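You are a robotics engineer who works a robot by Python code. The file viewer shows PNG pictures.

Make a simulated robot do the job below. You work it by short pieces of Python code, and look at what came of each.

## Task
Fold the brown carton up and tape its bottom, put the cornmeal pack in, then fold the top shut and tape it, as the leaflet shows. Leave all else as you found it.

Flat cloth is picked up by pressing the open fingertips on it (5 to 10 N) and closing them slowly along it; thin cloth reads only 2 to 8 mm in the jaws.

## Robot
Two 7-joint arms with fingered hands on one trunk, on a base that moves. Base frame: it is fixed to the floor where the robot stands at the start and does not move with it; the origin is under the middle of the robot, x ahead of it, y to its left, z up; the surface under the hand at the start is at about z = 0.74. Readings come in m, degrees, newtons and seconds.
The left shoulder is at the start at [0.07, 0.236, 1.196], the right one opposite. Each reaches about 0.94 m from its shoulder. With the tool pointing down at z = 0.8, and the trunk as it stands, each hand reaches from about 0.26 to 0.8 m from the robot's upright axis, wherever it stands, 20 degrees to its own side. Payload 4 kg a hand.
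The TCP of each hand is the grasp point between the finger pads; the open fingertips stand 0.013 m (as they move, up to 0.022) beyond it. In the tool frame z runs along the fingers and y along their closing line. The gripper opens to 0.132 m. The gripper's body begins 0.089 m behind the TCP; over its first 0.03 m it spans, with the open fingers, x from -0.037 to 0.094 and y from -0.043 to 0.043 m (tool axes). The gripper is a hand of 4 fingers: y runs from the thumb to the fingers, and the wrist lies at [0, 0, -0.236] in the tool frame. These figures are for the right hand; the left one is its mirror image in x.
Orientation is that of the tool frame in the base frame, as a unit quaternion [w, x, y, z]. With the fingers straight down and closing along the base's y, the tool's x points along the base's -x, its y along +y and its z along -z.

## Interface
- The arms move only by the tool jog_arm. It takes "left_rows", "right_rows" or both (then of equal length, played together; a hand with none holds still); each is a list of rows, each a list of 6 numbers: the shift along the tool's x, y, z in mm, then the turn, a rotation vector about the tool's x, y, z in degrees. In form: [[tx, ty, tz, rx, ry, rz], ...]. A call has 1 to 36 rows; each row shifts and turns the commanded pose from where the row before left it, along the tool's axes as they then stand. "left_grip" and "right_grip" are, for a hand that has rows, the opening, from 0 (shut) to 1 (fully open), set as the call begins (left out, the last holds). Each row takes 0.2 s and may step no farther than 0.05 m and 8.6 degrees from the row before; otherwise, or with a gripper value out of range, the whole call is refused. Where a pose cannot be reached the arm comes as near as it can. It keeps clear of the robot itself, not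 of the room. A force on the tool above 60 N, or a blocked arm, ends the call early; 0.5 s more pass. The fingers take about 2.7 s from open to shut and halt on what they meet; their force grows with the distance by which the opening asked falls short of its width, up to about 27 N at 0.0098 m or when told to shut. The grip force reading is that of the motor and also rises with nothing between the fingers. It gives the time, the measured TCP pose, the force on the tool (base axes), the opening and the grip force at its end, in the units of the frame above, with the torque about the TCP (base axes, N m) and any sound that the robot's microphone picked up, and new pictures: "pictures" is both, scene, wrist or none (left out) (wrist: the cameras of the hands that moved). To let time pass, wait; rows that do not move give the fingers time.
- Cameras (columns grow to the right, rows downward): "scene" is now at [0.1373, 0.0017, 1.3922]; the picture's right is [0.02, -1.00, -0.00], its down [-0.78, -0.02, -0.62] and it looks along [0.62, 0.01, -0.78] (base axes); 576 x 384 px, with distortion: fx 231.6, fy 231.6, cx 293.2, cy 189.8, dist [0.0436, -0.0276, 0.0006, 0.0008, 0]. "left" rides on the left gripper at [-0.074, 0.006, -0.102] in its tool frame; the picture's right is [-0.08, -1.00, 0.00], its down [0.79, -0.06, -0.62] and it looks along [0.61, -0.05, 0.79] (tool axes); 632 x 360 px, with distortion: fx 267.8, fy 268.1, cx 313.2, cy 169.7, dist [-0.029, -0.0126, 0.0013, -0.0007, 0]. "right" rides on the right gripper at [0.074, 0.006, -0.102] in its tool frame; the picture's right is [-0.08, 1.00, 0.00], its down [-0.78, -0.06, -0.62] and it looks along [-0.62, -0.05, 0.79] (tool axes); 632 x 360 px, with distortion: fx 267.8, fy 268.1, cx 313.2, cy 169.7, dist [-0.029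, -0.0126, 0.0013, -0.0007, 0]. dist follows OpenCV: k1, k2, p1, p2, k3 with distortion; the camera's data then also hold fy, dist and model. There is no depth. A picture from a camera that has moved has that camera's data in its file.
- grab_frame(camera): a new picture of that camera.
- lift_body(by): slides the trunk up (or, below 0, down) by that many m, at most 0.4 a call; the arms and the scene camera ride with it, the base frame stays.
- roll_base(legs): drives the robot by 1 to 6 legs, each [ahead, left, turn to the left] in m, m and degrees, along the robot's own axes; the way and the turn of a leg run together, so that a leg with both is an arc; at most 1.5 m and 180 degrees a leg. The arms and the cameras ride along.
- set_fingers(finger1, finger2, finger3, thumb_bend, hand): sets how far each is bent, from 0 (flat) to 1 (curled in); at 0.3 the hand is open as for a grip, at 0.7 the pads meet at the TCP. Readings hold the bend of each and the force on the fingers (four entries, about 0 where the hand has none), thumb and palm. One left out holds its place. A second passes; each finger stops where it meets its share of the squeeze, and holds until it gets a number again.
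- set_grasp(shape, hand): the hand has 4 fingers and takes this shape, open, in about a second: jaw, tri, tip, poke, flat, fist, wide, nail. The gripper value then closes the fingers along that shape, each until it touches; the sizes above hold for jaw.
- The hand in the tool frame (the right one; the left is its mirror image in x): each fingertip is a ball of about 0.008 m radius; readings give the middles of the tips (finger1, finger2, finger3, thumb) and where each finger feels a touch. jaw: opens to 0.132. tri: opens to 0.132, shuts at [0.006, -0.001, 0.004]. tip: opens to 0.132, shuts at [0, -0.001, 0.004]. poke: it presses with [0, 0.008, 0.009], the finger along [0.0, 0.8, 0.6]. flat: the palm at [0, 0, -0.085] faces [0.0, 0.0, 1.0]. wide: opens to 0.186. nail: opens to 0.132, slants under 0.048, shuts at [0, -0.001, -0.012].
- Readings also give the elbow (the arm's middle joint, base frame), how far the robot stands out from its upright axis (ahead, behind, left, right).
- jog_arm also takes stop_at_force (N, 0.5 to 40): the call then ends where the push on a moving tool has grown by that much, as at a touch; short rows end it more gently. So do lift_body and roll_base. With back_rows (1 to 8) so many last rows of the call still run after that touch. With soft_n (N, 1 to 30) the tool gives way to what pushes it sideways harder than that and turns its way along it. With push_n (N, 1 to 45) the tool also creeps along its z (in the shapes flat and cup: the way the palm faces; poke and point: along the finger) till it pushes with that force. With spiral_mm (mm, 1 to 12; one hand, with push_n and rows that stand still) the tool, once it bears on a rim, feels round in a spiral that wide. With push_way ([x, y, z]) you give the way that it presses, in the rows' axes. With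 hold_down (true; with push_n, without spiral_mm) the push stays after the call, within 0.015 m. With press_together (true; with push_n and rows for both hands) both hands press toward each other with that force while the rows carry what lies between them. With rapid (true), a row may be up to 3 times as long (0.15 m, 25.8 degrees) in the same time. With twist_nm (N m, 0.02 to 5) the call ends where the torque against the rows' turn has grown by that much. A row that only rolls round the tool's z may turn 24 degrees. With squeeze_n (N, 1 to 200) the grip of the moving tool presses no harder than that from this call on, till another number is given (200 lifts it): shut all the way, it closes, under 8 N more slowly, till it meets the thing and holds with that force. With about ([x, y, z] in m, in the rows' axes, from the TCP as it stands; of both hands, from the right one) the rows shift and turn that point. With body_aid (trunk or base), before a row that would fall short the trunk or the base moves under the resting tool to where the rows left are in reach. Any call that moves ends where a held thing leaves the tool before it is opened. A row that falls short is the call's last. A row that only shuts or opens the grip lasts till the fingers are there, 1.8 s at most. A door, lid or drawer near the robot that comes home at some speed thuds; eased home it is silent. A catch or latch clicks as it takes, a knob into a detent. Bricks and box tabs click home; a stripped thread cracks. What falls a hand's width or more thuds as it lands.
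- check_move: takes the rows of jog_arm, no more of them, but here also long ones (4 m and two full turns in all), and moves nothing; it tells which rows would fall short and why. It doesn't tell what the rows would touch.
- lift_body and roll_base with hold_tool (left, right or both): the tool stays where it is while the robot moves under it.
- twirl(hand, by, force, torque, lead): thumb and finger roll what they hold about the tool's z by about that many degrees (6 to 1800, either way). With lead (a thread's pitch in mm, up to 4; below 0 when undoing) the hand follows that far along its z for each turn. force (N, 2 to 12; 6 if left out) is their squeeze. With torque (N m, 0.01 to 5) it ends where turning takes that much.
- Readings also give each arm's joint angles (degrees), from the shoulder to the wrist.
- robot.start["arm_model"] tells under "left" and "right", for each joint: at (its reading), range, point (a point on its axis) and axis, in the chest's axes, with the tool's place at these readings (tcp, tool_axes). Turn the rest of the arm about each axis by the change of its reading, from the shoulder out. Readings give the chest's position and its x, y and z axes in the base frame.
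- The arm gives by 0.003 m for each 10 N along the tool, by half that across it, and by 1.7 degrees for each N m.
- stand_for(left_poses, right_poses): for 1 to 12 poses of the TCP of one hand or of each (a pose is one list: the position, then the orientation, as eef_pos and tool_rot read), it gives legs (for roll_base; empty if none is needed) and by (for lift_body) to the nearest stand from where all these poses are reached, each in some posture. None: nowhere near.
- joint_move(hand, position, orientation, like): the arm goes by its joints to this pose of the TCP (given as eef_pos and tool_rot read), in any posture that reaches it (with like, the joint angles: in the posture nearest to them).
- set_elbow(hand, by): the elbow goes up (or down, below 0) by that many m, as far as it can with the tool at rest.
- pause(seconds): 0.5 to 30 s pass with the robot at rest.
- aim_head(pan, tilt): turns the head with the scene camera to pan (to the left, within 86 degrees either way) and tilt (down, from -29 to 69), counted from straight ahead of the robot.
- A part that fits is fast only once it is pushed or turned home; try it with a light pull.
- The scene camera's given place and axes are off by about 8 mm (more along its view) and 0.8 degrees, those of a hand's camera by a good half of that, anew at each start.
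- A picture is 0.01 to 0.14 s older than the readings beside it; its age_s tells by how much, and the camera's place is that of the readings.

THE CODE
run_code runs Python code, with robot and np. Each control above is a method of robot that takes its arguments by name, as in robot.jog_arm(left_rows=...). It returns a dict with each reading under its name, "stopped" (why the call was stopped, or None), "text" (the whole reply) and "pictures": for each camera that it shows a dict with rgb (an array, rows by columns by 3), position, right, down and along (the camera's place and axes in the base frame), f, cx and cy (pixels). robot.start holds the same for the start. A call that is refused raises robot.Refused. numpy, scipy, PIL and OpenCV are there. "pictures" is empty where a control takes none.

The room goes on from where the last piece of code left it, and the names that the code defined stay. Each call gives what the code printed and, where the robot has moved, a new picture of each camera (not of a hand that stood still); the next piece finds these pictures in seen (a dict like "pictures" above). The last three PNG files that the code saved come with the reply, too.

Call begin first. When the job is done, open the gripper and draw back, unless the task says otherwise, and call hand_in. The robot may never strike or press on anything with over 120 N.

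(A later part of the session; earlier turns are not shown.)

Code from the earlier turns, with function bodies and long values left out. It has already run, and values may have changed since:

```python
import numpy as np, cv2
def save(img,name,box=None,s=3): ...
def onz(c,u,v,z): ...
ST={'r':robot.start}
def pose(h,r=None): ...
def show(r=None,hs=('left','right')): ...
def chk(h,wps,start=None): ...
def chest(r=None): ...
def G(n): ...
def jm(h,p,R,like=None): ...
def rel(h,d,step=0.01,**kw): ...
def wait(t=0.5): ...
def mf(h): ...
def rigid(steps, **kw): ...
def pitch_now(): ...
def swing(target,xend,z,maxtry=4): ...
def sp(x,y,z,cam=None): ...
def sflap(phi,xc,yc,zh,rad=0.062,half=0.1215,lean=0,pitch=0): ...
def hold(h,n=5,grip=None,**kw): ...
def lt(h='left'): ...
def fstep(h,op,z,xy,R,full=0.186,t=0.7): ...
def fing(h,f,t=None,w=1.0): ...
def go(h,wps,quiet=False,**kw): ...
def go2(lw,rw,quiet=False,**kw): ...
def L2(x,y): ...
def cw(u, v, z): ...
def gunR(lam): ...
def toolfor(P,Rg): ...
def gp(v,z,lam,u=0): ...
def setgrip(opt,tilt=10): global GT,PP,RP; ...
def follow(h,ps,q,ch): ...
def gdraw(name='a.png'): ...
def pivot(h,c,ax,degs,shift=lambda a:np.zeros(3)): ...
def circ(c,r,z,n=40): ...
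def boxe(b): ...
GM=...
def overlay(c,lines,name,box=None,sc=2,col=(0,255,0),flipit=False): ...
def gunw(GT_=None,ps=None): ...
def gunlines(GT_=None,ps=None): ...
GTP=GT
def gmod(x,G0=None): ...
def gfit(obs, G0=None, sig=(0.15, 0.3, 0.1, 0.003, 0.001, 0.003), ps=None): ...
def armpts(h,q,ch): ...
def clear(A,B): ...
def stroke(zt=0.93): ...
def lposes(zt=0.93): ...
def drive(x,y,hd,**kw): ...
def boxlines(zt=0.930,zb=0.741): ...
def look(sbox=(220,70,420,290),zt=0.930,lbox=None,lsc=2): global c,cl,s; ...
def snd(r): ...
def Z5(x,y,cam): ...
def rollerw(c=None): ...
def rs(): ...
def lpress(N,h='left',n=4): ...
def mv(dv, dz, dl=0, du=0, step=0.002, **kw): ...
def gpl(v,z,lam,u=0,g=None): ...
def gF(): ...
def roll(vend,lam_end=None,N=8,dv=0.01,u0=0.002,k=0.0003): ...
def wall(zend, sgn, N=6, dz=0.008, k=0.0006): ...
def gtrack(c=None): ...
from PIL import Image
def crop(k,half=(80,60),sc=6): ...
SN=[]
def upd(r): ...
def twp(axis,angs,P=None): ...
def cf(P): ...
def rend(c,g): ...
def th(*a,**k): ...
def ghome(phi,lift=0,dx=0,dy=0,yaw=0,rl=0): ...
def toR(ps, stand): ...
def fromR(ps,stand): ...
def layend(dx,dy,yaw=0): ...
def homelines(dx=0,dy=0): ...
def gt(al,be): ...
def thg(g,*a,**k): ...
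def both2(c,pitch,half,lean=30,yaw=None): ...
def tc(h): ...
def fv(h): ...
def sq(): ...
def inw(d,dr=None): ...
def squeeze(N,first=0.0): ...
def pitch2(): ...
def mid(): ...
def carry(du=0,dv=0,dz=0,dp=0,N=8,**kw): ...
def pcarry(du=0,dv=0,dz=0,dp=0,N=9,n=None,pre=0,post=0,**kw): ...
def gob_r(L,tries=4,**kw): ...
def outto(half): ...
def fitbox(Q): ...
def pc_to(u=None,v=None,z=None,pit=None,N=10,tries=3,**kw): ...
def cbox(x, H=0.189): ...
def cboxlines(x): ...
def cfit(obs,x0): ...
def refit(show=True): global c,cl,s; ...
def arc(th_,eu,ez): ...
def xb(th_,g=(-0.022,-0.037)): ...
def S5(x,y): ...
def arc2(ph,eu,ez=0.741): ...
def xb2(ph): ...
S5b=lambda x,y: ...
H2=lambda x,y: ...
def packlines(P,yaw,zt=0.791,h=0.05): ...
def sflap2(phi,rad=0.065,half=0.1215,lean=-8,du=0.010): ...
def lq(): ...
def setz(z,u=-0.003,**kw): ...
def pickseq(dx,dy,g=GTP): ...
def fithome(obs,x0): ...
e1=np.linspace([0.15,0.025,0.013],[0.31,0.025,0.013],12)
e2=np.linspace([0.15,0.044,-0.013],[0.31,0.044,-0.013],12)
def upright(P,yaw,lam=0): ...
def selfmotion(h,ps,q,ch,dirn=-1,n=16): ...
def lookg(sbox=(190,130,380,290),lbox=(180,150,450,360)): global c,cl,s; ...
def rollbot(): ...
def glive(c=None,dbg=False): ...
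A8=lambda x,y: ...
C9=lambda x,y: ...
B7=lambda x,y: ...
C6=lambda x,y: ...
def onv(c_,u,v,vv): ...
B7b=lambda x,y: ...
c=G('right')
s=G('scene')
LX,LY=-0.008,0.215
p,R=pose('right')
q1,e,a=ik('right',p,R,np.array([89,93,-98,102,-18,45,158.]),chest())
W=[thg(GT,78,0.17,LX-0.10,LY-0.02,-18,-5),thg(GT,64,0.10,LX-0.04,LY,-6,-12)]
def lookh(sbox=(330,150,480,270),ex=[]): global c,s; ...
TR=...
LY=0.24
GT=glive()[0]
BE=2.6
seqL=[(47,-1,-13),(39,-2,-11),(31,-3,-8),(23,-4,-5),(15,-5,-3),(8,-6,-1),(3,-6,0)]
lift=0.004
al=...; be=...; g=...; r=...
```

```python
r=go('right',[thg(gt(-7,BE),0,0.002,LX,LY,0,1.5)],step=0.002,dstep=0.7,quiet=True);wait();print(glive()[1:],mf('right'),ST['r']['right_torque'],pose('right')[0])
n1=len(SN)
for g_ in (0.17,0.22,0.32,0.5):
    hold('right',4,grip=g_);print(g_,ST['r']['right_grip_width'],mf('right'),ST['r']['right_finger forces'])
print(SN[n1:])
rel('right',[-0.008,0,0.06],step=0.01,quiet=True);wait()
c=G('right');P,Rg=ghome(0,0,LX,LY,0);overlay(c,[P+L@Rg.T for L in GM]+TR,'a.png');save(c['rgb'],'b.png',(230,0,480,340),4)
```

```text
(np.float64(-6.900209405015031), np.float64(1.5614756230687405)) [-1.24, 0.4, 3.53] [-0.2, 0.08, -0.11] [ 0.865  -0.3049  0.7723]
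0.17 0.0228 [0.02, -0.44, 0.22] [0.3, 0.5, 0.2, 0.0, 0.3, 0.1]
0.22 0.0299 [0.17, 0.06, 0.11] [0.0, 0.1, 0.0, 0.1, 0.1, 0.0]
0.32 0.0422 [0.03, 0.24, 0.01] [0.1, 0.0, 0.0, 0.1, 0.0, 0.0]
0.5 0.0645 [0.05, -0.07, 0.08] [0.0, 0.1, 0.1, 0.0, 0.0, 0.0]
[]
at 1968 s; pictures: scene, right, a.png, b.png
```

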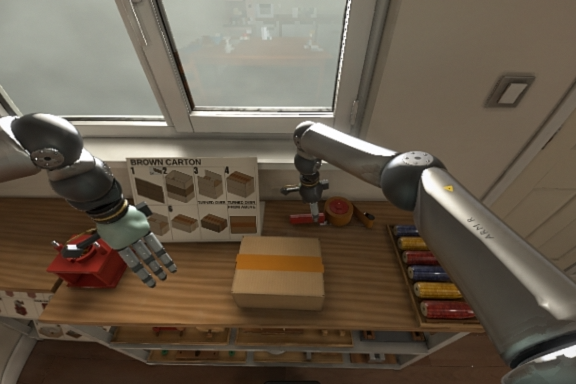

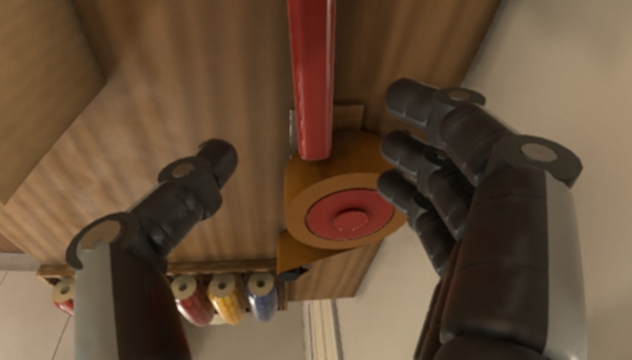

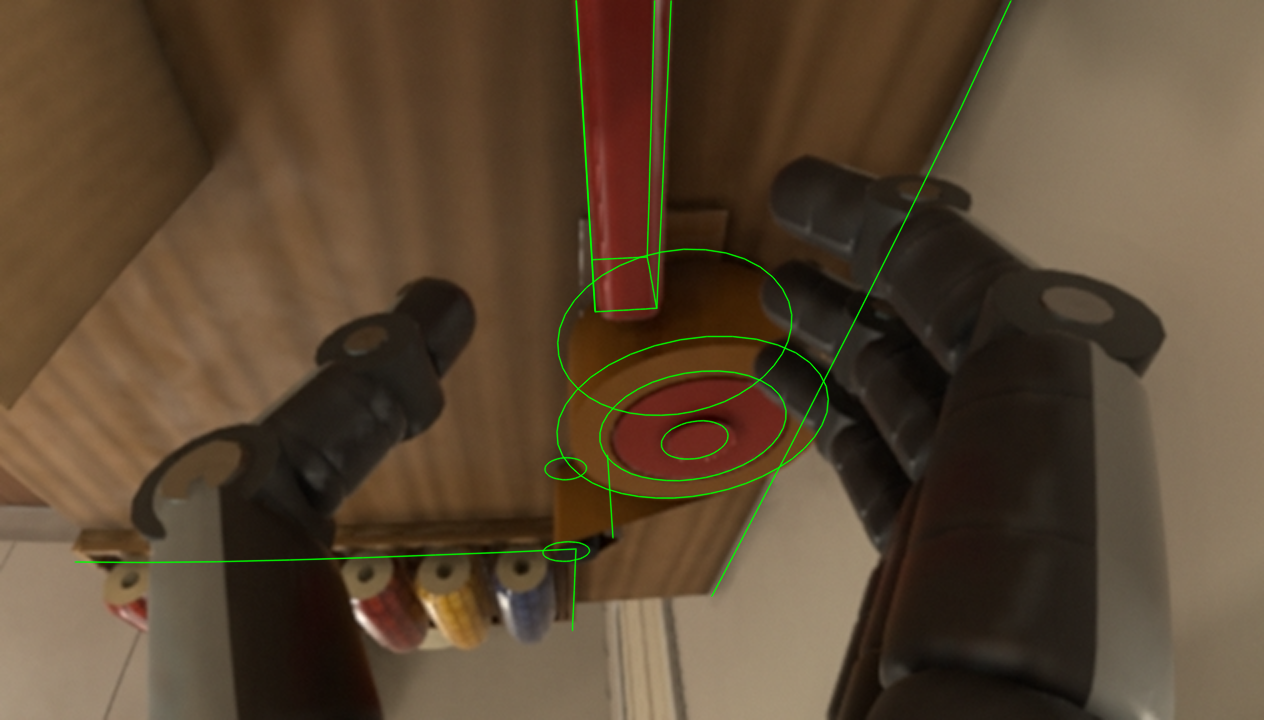

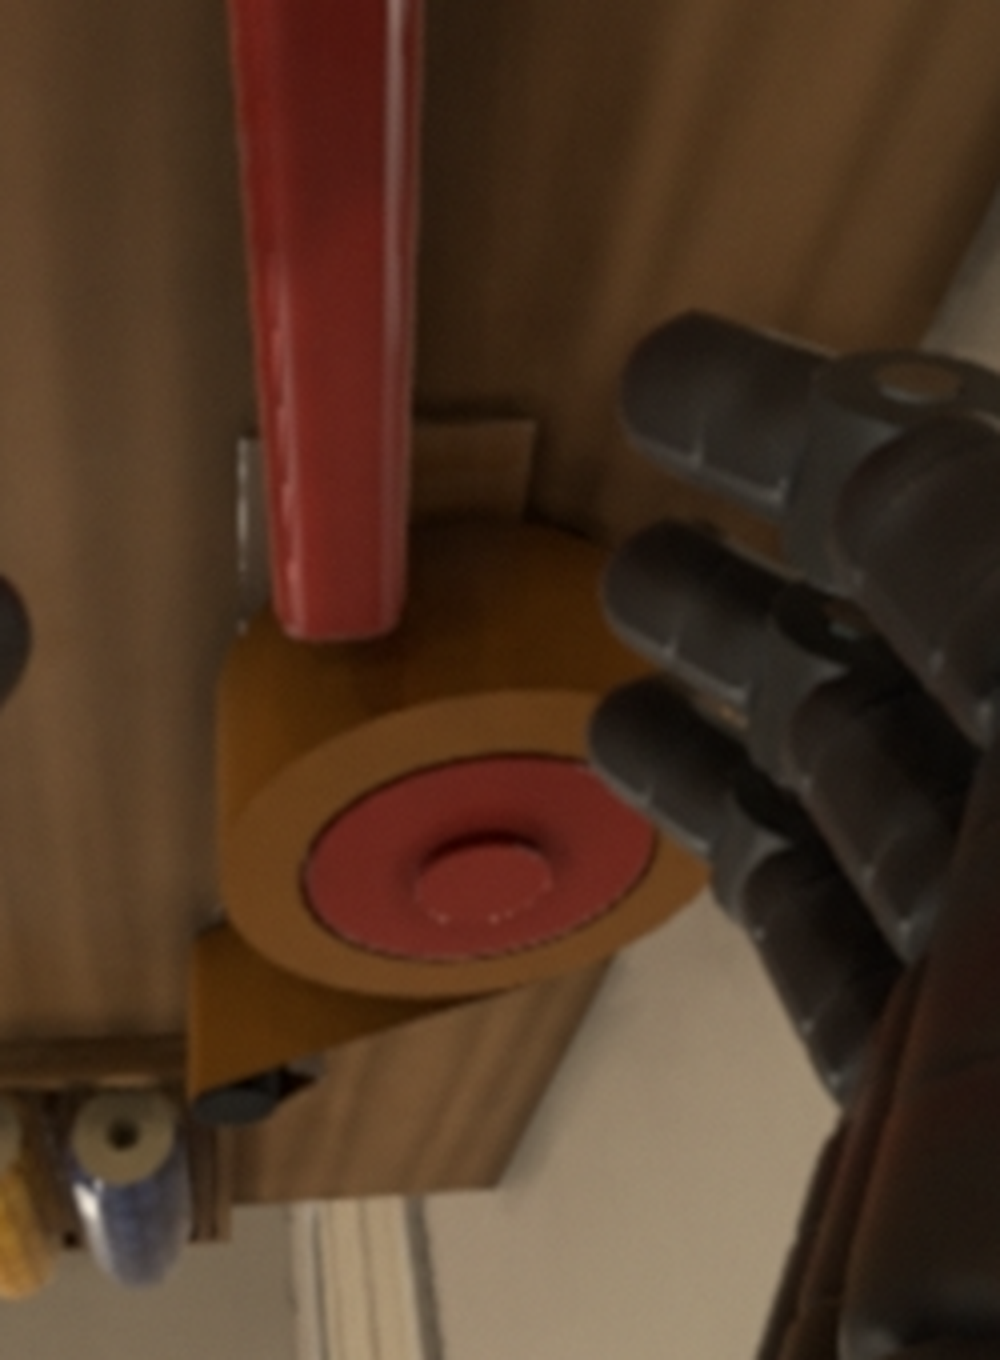

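```python
B4=lambda x,y:(230+(x+0.5)/4-0.5,(y+0.5)/4-0.5)
obs=[(c,*B4(483,880),[0.1045,0.0605,-0.030]),(c,*B4(235,1106),[0,0,-0.026]),(c,*B4(230,0),e1),(c,*B4(270,560),e1),(c,*B4(425,0),e2),(c,*B4(408,560),e2)]
DX,DY,DW=fithome(obs,[LX,LY,0.5])
print('tray',[onz(c,*B4(*p),0.765).round(4) for p in[(230,1130),(229,1238)]])
print('wall foot',[onz(c,*B4(*p),0.741).round(4) for p in[(1000,185),(925,335),(610,965),(500,1185)]])
print('roll',[onz(c,*B4(*p),0.7965).round(4) for p in[(225,880),(480,688),(420,995),(708,880)]])
P,Rg=ghome(0,0,DX,DY,DW);print(P,P+Rg@np.array([0.104,0.06,0]));print('plate',[(Rg.T@(onz(c,*B4(*p),0.744)-P)).round(4) for p in[(238,438),(240,620),(535,420)]])
p0,R0=thg(GTP,0,0,DX,DY,DW)
go('right',[(p0+[-0.02,-0.12,0.10],R0)],quiet=True,step=0.015);wait();c=G('right');overlay(c,TR+[P+L@Rg.T for L in GM],'a.png');save(c['rgb'],'b.png',(230,60,480,340),4)
```

```text
[-0.003   0.2375  1.144 ] [ 0.2  0.5 -0.9 -0.6  3.1  3.2  2.9  2.1]
tray [array([ 0.8187, -0.6097,  0.765 ]), array([ 0.8056, -0.7278,  0.765 ])]
wall foot [array([ 0.9855, -0.2999,  0.741 ]), array([ 0.9817, -0.3283,  0.741 ]), array([ 0.9553, -0.5608,  0.741 ]), array([ 0.9332, -0.7684,  0.741 ])]
roll [array([ 0.8387, -0.4065,  0.7965]), array([ 0.8871, -0.3568,  0.7965]), array([ 0.8793, -0.462 ,  0.7965]), array([ 0.941 , -0.4233,  0.7965])]
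[ 0.8286 -0.5133  0.7705] [ 0.89   -0.4101  0.7705]
plate [array([0.1754, 0.0183, 0.0265]), array([0.129 , 0.0147, 0.0265]), array([0.1751, 0.0753, 0.0265])]
at 1971 s; pictures: scene, right, a.png, b.png
```

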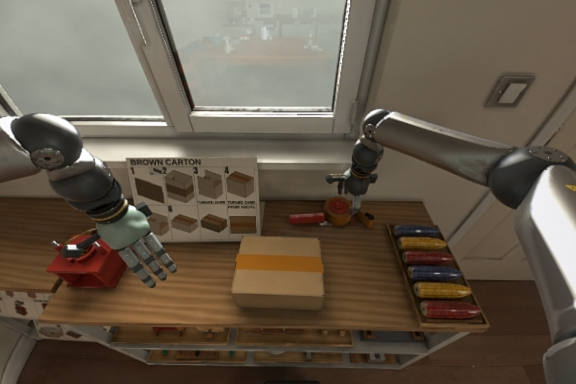

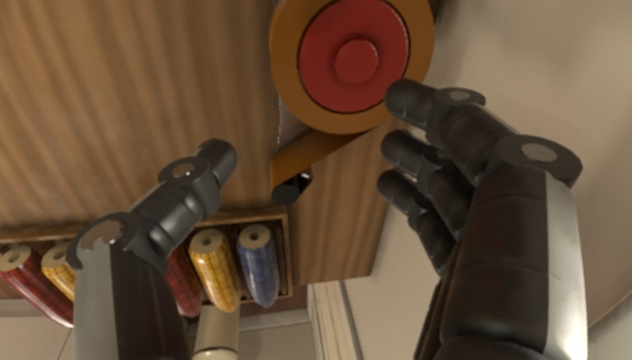

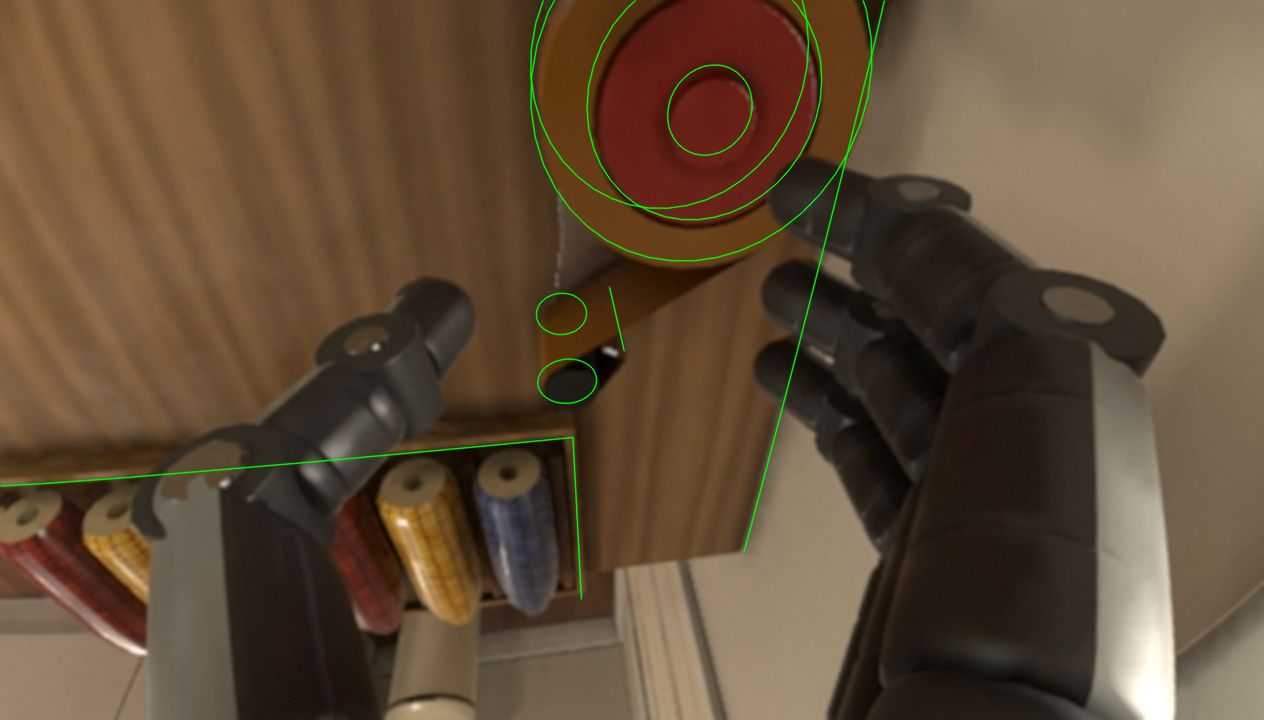

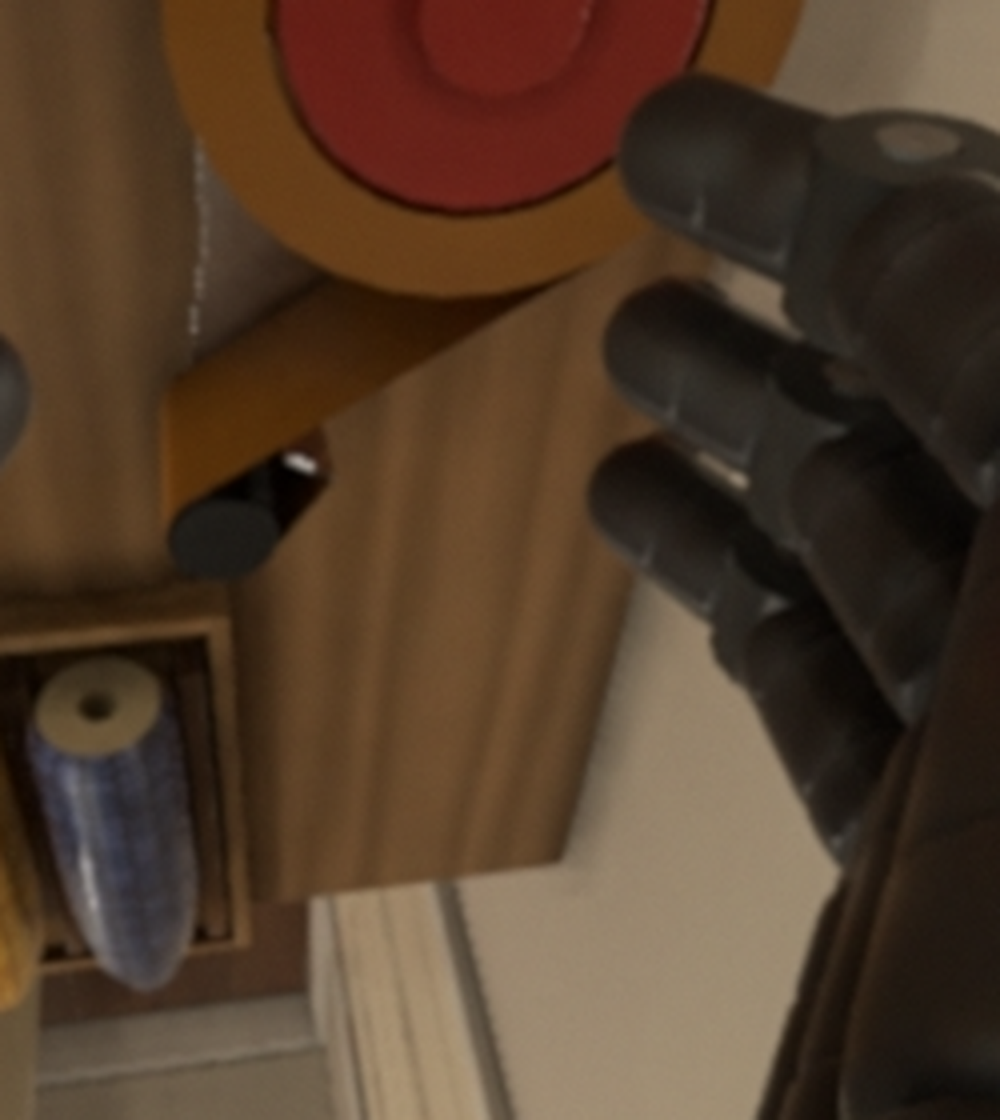

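```python
print(pose('right'),DX,DY,DW)
print(p0,R0)
print(TR)
```

```text
(array([ 0.848 , -0.4275,  0.8711]), array([[ 0.0141,  0.9874,  0.1579],
       [ 0.9999, -0.0141, -0.0011],
       [ 0.0011,  0.1579, -0.9875]])) -0.002986132126571146 0.23746979872054425 1.1440395089694255
[ 0.8651 -0.3096  0.7716] [[ 0.0107  0.9876  0.1564]
 [ 0.9999 -0.0116  0.0049]
 [ 0.0067  0.1564 -0.9877]]
[array([[ 0.822 , -0.5825,  0.765 ],
       [ 0.8189, -0.6079,  0.765 ],
       [ 0.8157, -0.6332,  0.765 ],
       [ 0.8126, -0.6586,  0.765 ],
       [ 0.8094, -0.6839,  0.765 ],
       [ 0.8063, -0.7093,  0.765 ],
       [ 0.8031, -0.7346,  0.765 ],
       [ 0.8   , -0.76  ,  0.765 ]]), array([[ 0.822 , -0.5825,  0.765 ],
       [ 0.776 , -0.5771,  0.765 ],
       [ 0.73  , -0.5718,  0.765 ],
       [ 0.684 , -0.5664,  0.765 ],
       [ 0.638 , -0.5611,  0.765 ],
       [ 0.592 , -0.5557,  0.765 ],
       [ 0.546 , -0.5504,  0.765 ],
       [ 0.5   , -0.545 ,  0.765 ]]), array([[ 0.9995, -0.2   ,  0.741 ],
       [ 0.9937, -0.2527,  0.741 ],
       [ 0.9879, -0.3055,  0.741 ],
       [ 0.9821, -0.3582,  0.741 ],
       [ 0.9763, -0.4109,  0.741 ],
       [ 0.9705, -0.4636,  0.741 ],
       [ 0.9647, -0.5164,  0.741 ],
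       [ 0.9589, -0.5691,  0.741 ],
       [ 0.9531, -0.6218,  0.741 ],
       [ 0.9473, -0.6745,  0.741 ],
       [ 0.9415, -0.7273,  0.741 ],
       [ 0.9357, -0.78  ,  0.741 ]])]
at 1971 s; pictures: none, as the robot has not moved
```

```python
c=G('right');s=G('scene')
HL=homelines(DX,DY)
P,Rg=ghome(0,0,DX,DY,DW)
GL=[P+L@Rg.T for L in GM]
overlay(c,GL+TR,'a.png');overlay(s,GL+TR,'c.png',None,2)
print(GTP, thg(GTP,0,0,DX,DY,DW), P,Rg)
```

```text
(array([-0.2041, -0.0338, -0.0056]), array([[ 1.    , -0.0023, -0.0067],
       [ 0.0013,  0.9877, -0.1564],
       [ 0.007 ,  0.1564,  0.9877]])) (array([ 0.8651, -0.3096,  0.7716]), array([[ 0.0107,  0.9876,  0.1564],
       [ 0.9999, -0.0116,  0.0049],
       [ 0.0067,  0.1564, -0.9877]])) [ 0.8286 -0.5133  0.7705] [[ 0.0131  0.9999  0.    ]
 [ 0.9999 -0.0131  0.    ]
 [ 0.      0.     -1.    ]]
at 1971 s; pictures: a.png, c.png
```

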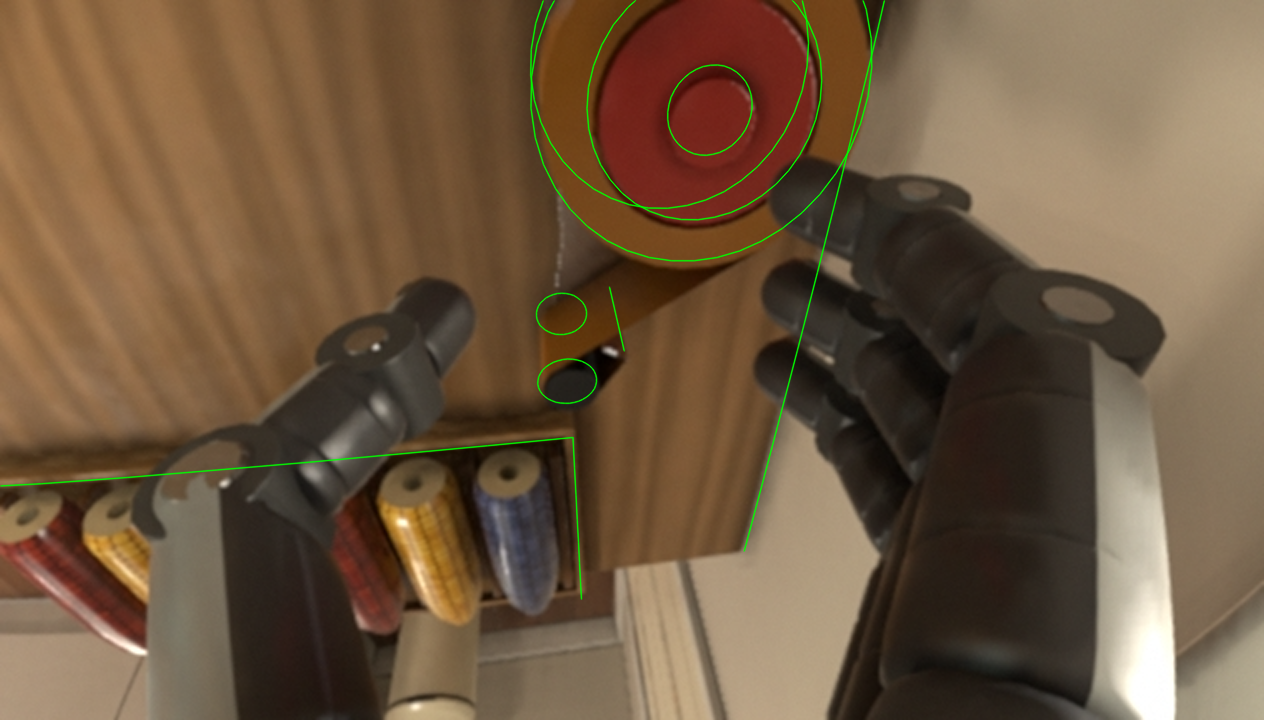

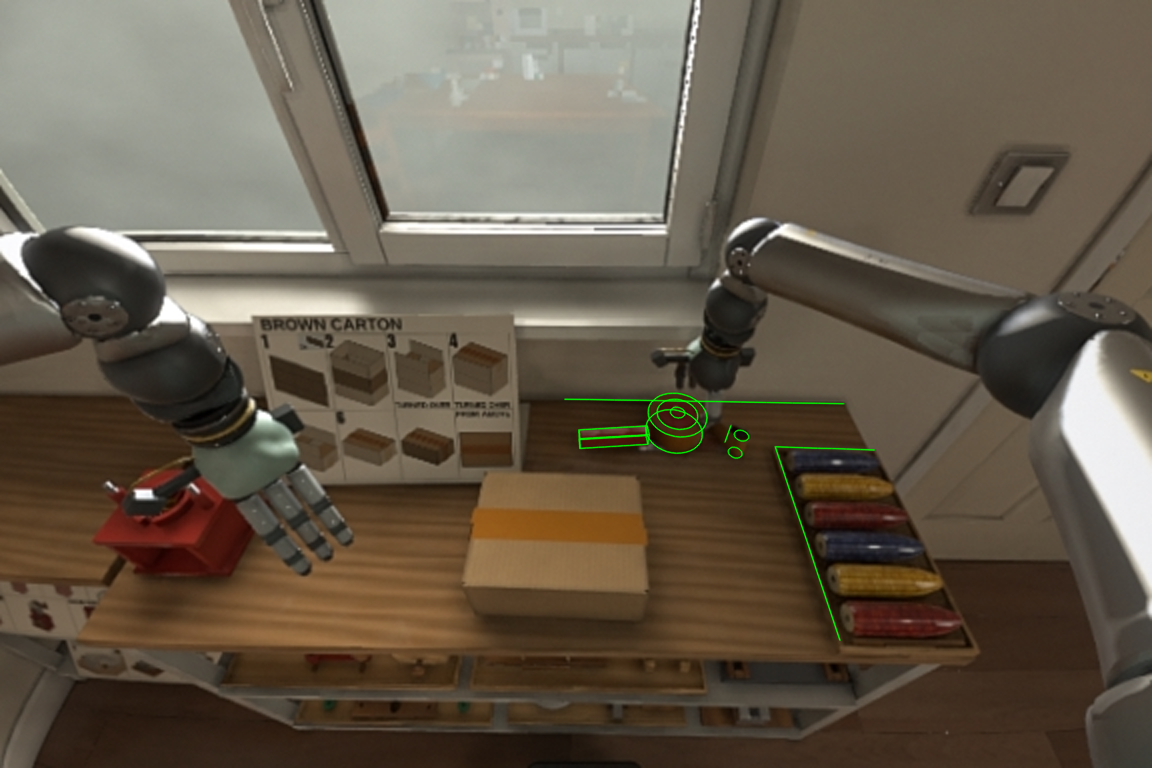

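```python
p0,R0=thg(GTP,0,0,DX,DY,DW)
r=go('right',[(p0-0.10*R0[:,2],R0)],step=0.015,stop_at_force=5)
r=go('right',[(p0-0.06*R0[:,2],R0)],step=0.01,stop_at_force=4)
c=G('right');s=G('scene')
overlay(c,GL+TR,'a.png');overlay(s,GL+TR,'c.png',(270,150,470,280),5)
```

```text
R [ 0.8469 -0.3102  0.8706] z [ 0.16  0.01 -0.99] y [ 0.99 -0.01  0.16] F [0.8, -0.4, 0.1] w 0.0645 gf 0.0 ff [0.0, 0.0, 0.0, 0.1, 0.0, 0.0]
R [ 0.8549 -0.31    0.8315] z [ 0.15  0.   -0.99] y [ 0.99 -0.01  0.15] F [0.6, -0.5, 0.0] w 0.0645 gf 0.1 ff [0.0, 0.0, 0.0, 0.0, 0.0, 0.1]
at 1978 s; pictures: scene, right, a.png, c.png
```

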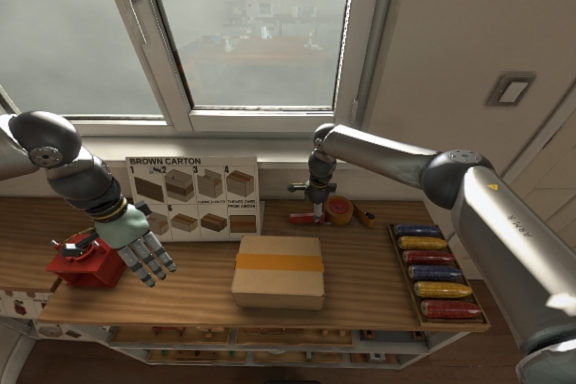

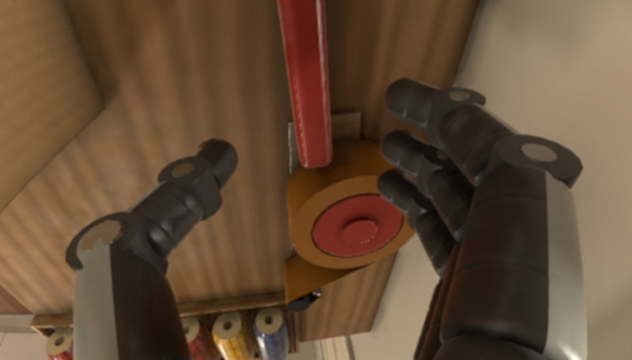

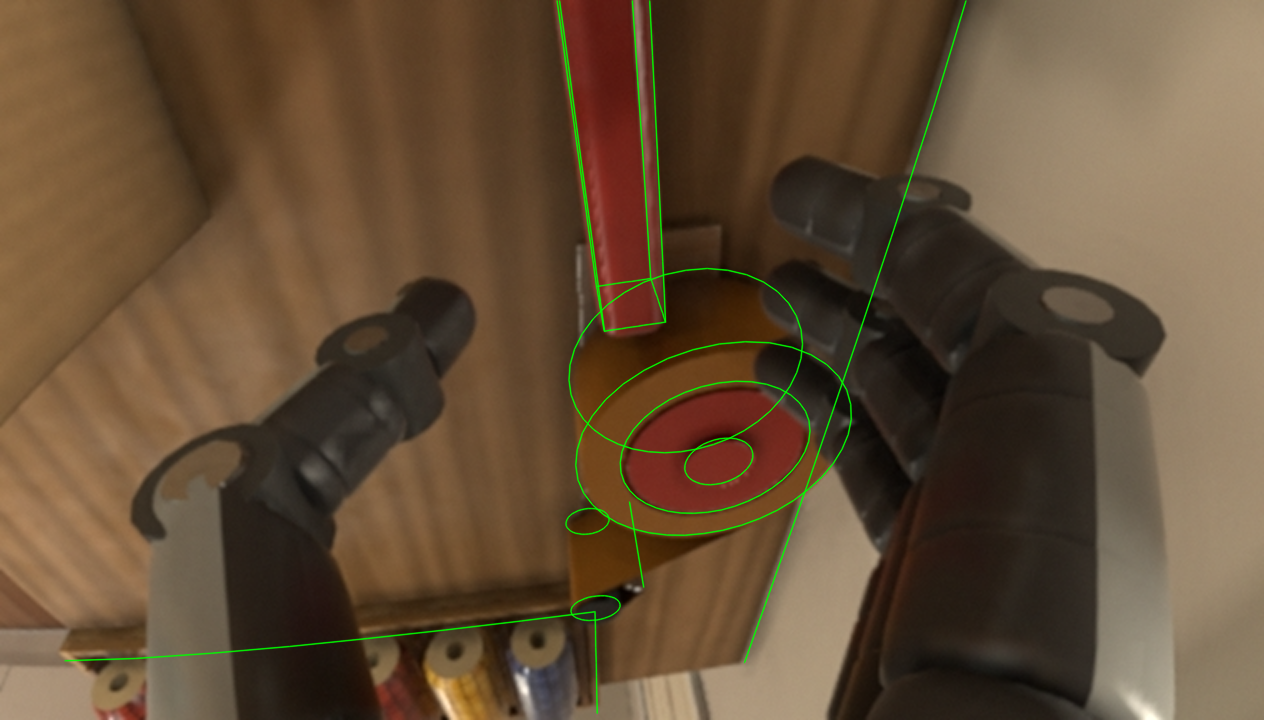

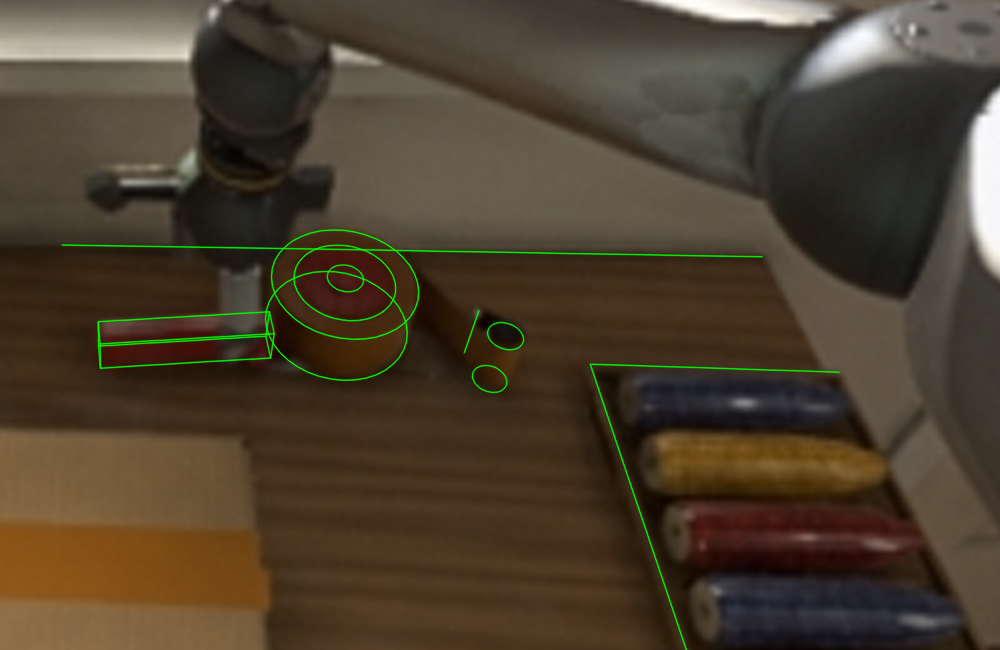

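```python
r=go('right',[(p0,R0)],step=0.008,stop_at_force=3)
print(r['stopped'])
if not r['stopped']:
    hold('right',6,grip=0.3,stop_at_force=3);show(ST['r'],('right',))
c=G('right');s=G('scene')
overlay(c,GL+TR,'a.png')
```

```text
R [ 0.8666 -0.3118  0.7716] z [ 0.16  0.   -0.99] y [ 0.99 -0.01  0.16] F [0.3, -0.3, -0.5] w 0.0645 gf 0.1 ff [0.0, 0.1, 0.0, 0.0, 0.1, 0.1]
None
R [ 0.8669 -0.3119  0.7716] z [ 0.16  0.   -0.99] y [ 0.99 -0.01  0.16] F [0.5, 0.3, -0.9] w 0.0399 gf 0.0 ff [0.0, 0.0, 0.0, 0.0, 0.1, 0.0]
at 1983 s; pictures: scene, right, a.png
```

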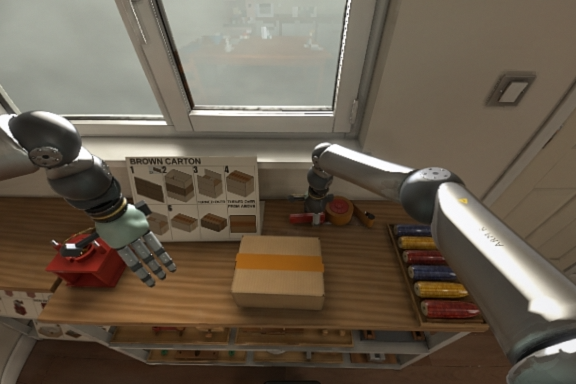

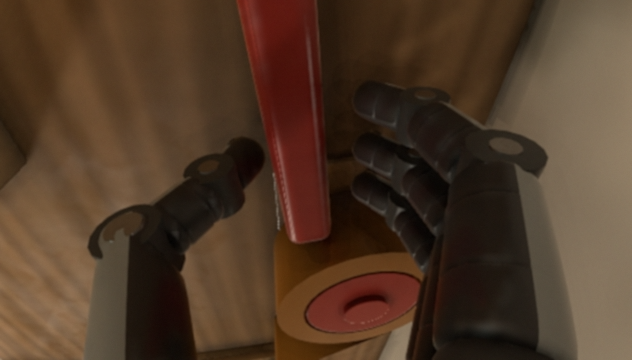

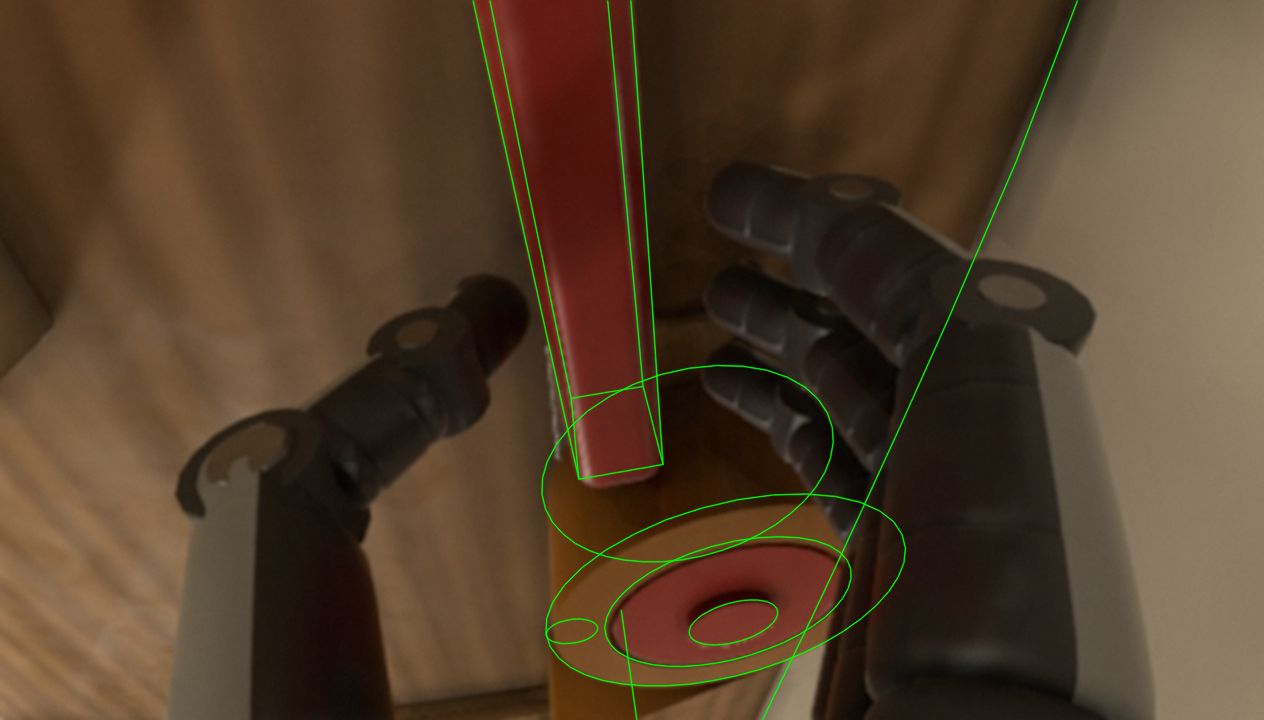

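```python
hold('right',10,grip=0.0);show(ST['r'],('right',))
p,R=pose('right')
P,Rg=ghome(0,0,DX,DY,DW)
GP2=(R.T@(P-p),R.T@Rg)
print(GP2)
c=G('right');s=G('scene')
overlay(c,gunlines(GP2)+TR,'a.png');overlay(s,gunlines(GP2)+TR,'c.png',(270,150,470,280),5)
WP=[(0.011,0.195,1.0),(0.011,0.16,0.5),(0.006,0.12,0),(0.001,0.07,0),(-0.004,0.025,0),(-0.005,0.012,0)]
chk('right',[thg(GP2,0,0,*w) for w in WP])
for w in WP:
    P,Rg=ghome(0,0,*w);print(w,P.round(3),(P+Rg@np.array([0.1045,0.0605,0])).round(3),thg(GP2,0,0,*w)[0].round(3))
```

```text
R [ 0.8669 -0.3119  0.7712] z [ 0.16  0.   -0.99] y [ 0.99 -0.01  0.16] F [-0.3, -0.2, -0.9] w 0.0198 gf 26.6 ff [7.8, 8.3, 7.9, 0.0, 24.1, 0.1]
(array([-0.2019, -0.035 , -0.0061]), array([[ 1.    ,  0.0007, -0.0054],
       [-0.0016,  0.9868, -0.162 ],
       [ 0.0052,  0.162 ,  0.9868]]))
every row is in reach
right fingertips at the last pose, as now bent (base frame): [[0.884, -0.514, 0.768], [0.882, -0.537, 0.767], [0.881, -0.56, 0.768], [0.849, -0.536, 0.764]]
(0.011, 0.195, 1.0) [ 0.843 -0.556  0.77 ] [ 0.905 -0.452  0.77 ] [ 0.881 -0.354  0.771]
(0.011, 0.16, 0.5) [ 0.843 -0.591  0.77 ] [ 0.906 -0.488  0.77 ] [ 0.883 -0.39   0.771]
(0.006, 0.12, 0) [ 0.838 -0.631  0.77 ] [ 0.902 -0.528  0.77 ] [ 0.88  -0.43   0.771]
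(0.001, 0.07, 0) [ 0.833 -0.681  0.77 ] [ 0.897 -0.578  0.77 ] [ 0.875 -0.48   0.771]
(-0.004, 0.025, 0) [ 0.828 -0.726  0.77 ] [ 0.892 -0.623  0.77 ] [ 0.87  -0.525  0.771]
(-0.005, 0.012, 0) [ 0.827 -0.739  0.77 ] [ 0.891 -0.636  0.77 ] [ 0.869 -0.538  0.771]
at 1987 s; pictures: scene, right, a.png, c.png
```

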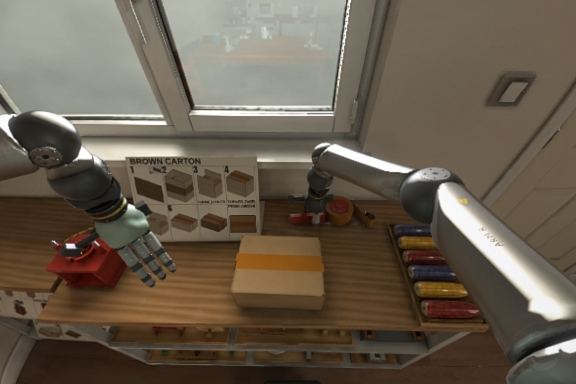

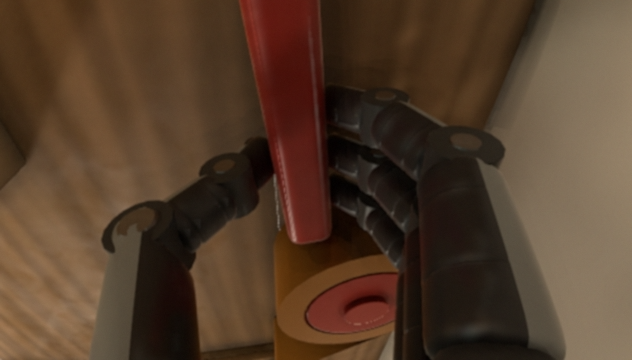

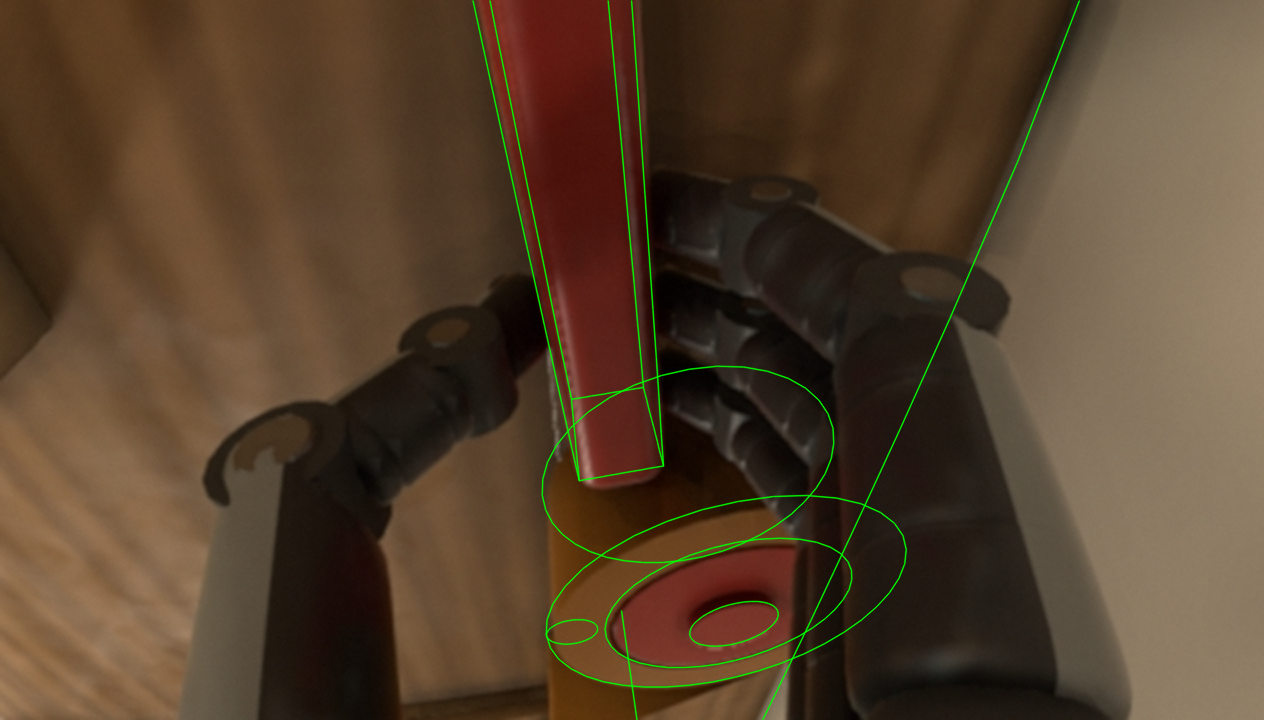

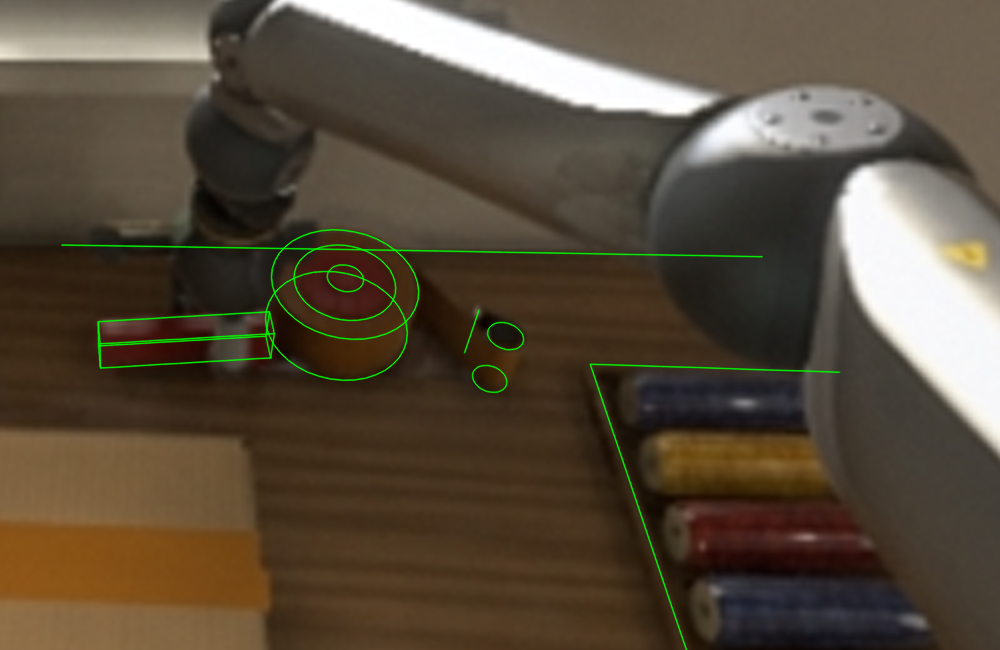

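```python
def slide(w,f=4):
    r=go('right',[thg(GP2,0,0,*w)],step=0.006,stop_at_force=f)
    print(r['stopped'],SN[-2:] if SN else '')
    return r
def lk():
    global c,s
    c=G('right');s=G('scene')
    overlay(c,gunlines(GP2)+TR,'a.png');Image.fromarray(cv2.resize(s['rgb'][170:290,280:480],None,fx=6,fy=6,interpolation=cv2.INTER_CUBIC)).save('b.png');overlay(s,gunlines(GP2)+TR,'c.png',(280,170,480,290),6)
r=slide((0.010,0.20,1.0),5)
lk()
```

```text
R [ 0.8805 -0.3478  0.7713] z [ 0.16  0.   -0.99] y [ 0.99 -0.01  0.16] F [-0.6, -0.1, 0.7] w 0.0197 gf 27.0 ff [7.9, 8.4, 7.8, 0.0, 24.3, 0.0]
None [(1855.1, 'heard: rip'), (1873.3, 'heard: snap')]
at 1989 s; pictures: scene, right, a.png, b.png, c.png
```

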